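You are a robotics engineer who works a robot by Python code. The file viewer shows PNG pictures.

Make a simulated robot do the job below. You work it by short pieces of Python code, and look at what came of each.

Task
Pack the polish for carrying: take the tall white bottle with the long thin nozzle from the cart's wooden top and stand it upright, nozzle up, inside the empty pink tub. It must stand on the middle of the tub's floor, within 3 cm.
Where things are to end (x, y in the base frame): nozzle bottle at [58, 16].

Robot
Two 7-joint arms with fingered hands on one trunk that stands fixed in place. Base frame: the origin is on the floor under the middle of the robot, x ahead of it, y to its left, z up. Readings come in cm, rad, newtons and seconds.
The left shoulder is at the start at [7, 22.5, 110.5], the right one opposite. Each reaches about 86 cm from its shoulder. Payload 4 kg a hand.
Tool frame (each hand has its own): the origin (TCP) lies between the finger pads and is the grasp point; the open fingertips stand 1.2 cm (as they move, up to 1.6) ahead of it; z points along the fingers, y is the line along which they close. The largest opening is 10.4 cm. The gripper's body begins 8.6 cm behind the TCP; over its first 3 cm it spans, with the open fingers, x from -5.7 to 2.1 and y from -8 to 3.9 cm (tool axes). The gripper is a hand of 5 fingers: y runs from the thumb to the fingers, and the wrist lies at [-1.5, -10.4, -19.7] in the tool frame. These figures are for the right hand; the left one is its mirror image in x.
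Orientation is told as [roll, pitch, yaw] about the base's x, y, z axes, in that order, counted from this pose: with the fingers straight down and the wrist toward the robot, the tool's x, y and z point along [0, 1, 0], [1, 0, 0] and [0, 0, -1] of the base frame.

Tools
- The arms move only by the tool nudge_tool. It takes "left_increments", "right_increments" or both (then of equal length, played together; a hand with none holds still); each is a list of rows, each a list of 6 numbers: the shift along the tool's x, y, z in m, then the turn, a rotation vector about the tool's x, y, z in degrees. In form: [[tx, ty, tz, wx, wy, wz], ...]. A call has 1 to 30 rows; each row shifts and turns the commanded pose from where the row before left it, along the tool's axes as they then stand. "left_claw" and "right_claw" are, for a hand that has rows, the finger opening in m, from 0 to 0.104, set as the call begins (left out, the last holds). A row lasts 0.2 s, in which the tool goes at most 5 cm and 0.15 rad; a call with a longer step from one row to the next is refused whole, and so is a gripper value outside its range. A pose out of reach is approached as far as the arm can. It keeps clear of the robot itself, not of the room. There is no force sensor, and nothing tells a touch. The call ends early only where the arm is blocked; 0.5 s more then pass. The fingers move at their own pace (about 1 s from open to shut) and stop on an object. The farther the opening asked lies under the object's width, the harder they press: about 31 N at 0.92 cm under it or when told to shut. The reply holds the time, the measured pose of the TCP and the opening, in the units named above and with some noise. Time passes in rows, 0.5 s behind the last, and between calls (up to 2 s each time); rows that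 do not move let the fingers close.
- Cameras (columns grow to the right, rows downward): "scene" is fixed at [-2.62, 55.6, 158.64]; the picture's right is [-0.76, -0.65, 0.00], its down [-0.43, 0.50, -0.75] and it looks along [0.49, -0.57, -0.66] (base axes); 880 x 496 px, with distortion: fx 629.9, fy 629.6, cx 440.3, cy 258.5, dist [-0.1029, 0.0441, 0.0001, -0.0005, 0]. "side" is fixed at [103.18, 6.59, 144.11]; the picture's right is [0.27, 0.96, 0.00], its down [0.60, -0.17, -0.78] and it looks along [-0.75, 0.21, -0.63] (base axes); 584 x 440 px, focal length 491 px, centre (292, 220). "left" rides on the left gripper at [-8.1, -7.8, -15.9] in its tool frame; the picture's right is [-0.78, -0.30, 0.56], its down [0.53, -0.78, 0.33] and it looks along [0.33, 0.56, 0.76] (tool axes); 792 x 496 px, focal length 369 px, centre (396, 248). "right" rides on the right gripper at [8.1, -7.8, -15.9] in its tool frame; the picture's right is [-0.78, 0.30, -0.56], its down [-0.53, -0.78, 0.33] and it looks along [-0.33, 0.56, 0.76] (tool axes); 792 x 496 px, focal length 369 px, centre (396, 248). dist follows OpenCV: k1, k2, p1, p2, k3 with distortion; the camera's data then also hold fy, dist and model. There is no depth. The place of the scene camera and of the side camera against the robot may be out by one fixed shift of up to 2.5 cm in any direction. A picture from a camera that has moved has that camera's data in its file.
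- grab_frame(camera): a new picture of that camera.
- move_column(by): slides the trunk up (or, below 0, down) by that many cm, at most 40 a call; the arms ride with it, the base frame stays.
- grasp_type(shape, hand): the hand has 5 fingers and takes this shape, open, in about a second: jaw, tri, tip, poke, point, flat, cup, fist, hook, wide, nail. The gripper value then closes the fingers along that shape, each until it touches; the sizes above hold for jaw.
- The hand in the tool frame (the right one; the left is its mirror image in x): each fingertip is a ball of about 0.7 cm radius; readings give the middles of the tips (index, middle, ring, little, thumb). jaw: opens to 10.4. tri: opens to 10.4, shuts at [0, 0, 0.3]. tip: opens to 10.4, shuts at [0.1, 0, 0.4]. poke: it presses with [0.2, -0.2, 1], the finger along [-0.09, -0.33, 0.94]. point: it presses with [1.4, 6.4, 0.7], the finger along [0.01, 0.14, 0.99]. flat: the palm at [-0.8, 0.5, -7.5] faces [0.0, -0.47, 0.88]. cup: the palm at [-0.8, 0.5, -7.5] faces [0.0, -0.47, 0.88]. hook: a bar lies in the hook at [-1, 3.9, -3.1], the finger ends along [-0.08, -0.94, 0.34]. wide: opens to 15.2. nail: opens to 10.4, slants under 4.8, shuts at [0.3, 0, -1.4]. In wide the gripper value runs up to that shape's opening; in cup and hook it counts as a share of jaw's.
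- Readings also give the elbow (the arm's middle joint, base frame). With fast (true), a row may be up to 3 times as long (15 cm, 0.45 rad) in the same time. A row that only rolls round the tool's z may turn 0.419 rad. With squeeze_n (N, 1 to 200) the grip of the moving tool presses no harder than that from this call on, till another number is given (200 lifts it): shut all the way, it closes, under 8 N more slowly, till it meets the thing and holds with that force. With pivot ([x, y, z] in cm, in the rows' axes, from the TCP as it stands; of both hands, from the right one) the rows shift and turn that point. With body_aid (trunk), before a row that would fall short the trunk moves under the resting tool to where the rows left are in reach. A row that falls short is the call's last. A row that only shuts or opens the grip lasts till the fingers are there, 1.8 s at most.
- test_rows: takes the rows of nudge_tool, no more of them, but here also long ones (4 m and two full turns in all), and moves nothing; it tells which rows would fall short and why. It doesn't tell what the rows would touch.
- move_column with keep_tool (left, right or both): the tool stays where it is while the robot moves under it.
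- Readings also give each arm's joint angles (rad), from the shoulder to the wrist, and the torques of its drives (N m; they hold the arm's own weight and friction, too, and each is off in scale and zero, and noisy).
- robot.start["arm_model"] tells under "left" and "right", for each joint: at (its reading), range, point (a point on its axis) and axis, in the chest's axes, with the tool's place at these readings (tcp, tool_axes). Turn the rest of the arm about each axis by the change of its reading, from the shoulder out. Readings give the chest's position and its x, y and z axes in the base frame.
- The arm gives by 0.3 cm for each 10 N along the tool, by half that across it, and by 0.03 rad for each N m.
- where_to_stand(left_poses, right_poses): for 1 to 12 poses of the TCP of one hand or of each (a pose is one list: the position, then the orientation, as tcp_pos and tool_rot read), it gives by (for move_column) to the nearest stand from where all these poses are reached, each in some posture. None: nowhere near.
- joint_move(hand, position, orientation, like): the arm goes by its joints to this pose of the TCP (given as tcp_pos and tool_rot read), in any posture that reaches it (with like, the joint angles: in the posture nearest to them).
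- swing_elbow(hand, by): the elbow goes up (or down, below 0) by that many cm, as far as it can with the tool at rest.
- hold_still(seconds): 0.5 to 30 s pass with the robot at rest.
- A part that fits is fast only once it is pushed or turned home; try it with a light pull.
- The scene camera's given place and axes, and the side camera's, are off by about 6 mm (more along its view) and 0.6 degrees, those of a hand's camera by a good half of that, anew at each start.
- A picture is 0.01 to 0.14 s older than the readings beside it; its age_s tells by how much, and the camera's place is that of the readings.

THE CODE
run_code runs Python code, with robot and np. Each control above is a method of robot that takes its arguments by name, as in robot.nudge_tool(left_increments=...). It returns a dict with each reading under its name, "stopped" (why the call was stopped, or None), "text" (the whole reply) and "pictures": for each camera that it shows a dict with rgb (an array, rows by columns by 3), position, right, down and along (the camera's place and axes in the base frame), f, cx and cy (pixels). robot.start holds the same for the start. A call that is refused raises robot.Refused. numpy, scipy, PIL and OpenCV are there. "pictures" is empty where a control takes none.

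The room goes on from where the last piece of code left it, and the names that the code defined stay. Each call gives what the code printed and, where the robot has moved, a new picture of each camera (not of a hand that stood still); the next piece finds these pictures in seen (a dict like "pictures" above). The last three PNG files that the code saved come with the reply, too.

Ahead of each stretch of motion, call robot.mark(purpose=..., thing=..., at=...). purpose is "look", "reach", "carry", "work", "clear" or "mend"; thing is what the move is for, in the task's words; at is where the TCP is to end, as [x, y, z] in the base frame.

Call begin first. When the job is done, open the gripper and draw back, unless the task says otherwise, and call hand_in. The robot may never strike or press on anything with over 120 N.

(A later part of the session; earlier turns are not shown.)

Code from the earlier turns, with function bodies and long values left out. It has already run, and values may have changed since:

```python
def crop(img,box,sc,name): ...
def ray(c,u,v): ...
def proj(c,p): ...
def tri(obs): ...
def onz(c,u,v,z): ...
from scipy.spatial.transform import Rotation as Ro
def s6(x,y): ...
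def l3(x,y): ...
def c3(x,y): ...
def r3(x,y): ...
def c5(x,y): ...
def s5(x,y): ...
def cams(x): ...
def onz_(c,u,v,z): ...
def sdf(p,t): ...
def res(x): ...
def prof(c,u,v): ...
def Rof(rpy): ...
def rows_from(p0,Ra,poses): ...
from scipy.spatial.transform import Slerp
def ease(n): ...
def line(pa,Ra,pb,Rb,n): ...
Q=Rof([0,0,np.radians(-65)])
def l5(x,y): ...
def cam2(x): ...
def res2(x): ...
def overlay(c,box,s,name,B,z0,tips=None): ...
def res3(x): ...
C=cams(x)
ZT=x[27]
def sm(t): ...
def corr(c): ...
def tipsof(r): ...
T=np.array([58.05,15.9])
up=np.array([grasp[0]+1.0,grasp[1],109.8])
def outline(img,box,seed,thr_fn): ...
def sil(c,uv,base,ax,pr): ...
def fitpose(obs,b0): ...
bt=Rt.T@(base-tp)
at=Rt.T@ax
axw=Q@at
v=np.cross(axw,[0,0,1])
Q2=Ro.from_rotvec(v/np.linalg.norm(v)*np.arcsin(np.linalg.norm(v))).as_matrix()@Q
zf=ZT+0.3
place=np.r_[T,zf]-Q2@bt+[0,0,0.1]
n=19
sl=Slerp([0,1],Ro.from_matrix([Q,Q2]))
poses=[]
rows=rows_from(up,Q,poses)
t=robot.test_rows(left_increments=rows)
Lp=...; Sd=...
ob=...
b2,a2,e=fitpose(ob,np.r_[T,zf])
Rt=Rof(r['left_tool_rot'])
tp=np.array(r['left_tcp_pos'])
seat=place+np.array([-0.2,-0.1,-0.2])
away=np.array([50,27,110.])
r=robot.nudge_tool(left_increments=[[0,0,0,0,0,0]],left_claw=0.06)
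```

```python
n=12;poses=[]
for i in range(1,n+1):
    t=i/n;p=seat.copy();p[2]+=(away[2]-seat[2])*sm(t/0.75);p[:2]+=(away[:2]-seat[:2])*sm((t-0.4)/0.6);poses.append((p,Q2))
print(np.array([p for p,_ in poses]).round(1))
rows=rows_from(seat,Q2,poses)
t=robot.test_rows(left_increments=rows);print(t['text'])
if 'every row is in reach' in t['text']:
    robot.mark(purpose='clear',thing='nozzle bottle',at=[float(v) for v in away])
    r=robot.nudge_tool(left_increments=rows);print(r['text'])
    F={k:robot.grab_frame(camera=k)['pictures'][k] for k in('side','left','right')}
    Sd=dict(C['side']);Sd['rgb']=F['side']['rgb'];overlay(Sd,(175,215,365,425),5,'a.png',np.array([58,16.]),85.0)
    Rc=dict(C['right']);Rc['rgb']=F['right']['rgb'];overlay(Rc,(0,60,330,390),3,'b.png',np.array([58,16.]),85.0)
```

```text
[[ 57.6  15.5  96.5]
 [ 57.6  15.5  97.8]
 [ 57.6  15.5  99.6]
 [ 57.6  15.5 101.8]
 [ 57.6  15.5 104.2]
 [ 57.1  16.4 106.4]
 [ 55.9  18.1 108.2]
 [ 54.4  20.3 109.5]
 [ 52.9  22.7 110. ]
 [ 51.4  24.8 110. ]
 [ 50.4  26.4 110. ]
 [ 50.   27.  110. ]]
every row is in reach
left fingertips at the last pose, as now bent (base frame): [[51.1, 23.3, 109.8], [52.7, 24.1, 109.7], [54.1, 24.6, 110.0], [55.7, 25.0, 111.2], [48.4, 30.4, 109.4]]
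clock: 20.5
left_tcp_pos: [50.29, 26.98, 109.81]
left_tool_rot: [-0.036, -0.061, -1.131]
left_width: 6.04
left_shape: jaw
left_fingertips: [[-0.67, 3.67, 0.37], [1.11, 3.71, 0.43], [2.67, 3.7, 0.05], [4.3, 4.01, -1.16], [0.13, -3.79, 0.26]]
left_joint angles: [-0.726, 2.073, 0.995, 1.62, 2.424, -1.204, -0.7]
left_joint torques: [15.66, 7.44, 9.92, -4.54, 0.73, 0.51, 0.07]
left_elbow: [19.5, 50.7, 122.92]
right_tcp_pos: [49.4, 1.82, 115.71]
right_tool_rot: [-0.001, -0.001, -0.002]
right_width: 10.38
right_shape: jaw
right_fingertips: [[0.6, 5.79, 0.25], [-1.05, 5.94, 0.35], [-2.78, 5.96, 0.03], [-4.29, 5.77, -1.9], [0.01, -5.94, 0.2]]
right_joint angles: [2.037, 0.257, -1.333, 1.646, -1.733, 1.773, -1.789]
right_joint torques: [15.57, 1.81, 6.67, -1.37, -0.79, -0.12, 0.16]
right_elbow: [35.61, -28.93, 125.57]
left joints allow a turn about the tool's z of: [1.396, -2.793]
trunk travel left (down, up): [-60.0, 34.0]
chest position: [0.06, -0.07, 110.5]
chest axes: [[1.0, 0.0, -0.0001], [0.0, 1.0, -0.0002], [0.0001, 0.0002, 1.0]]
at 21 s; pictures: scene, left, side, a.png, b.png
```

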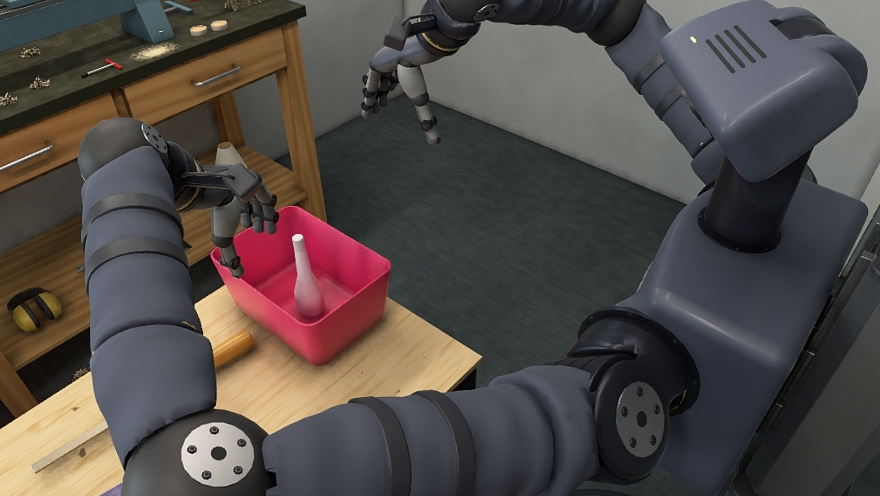

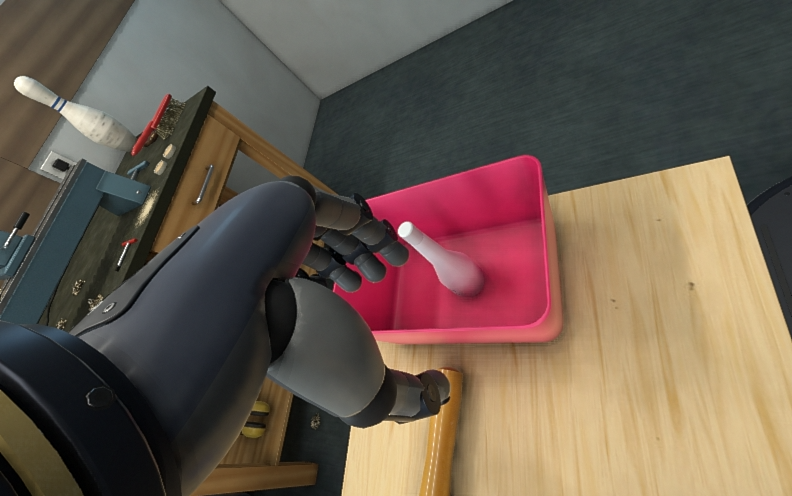

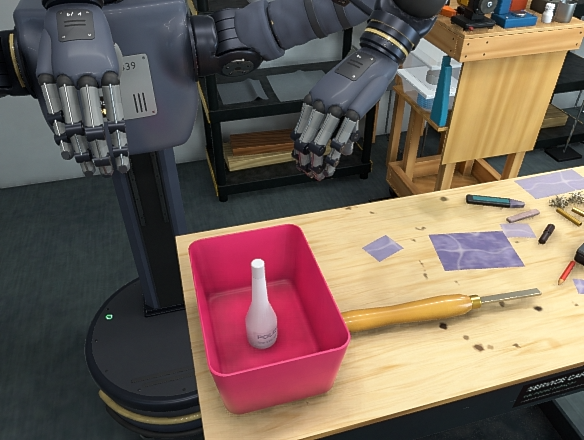

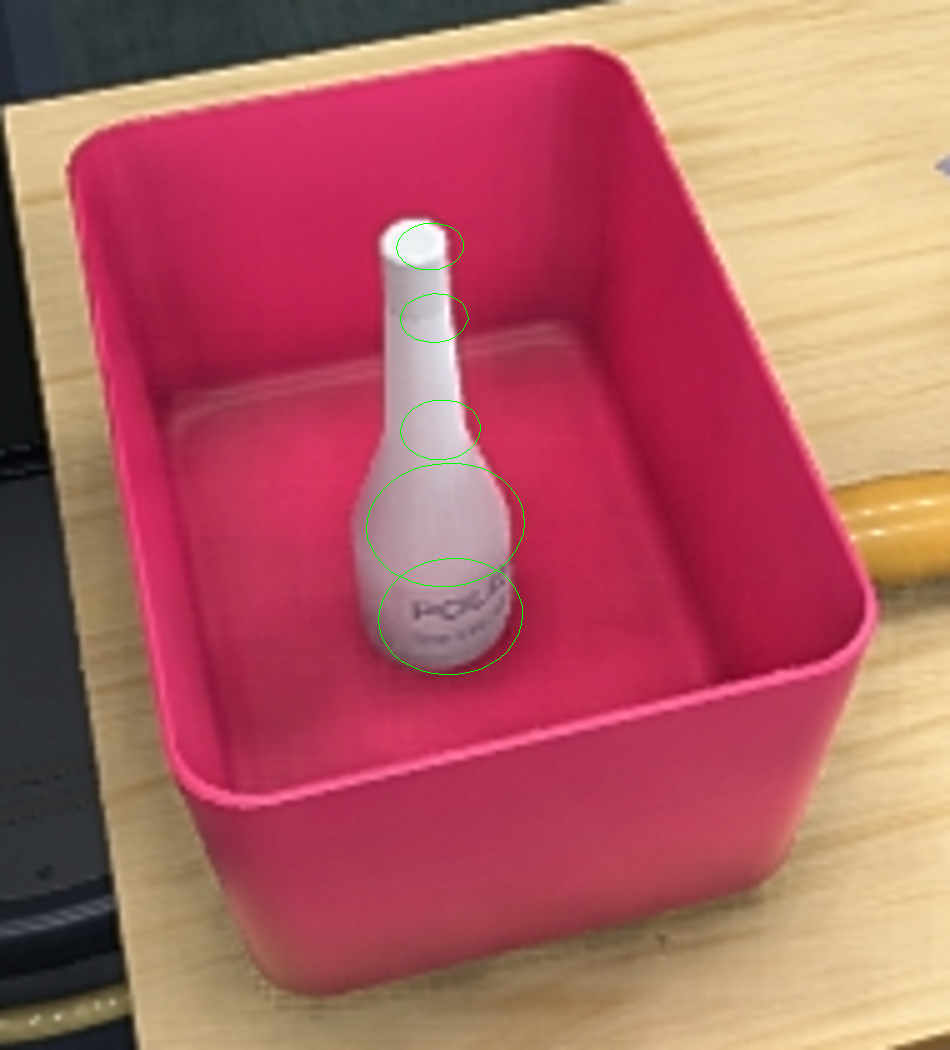

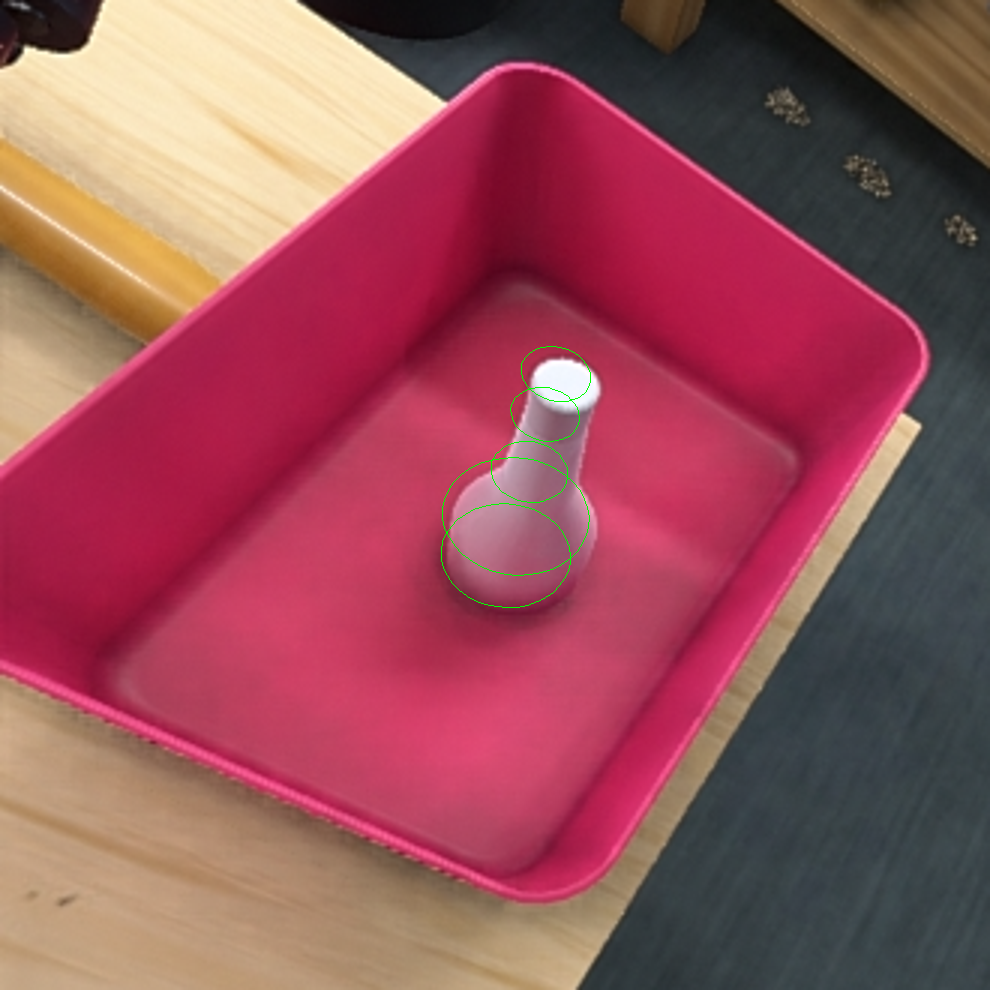

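```python
p,e=tri([(C['side'],175+413/5,215+242/5),(C['right'],565/3,60+385/3),(corr(F['left']),406.5,229.5)])
print(p,e,'off target',np.linalg.norm(p[:2]-[58,16]))
```

```text
[57.74 15.63 99.87] [0.02, 0.1, 0.09] off target 0.45221676218379875
at 21 s; pictures: none, as the robot has not moved
```

Request:
hand_in()

```text
Handed in.
```

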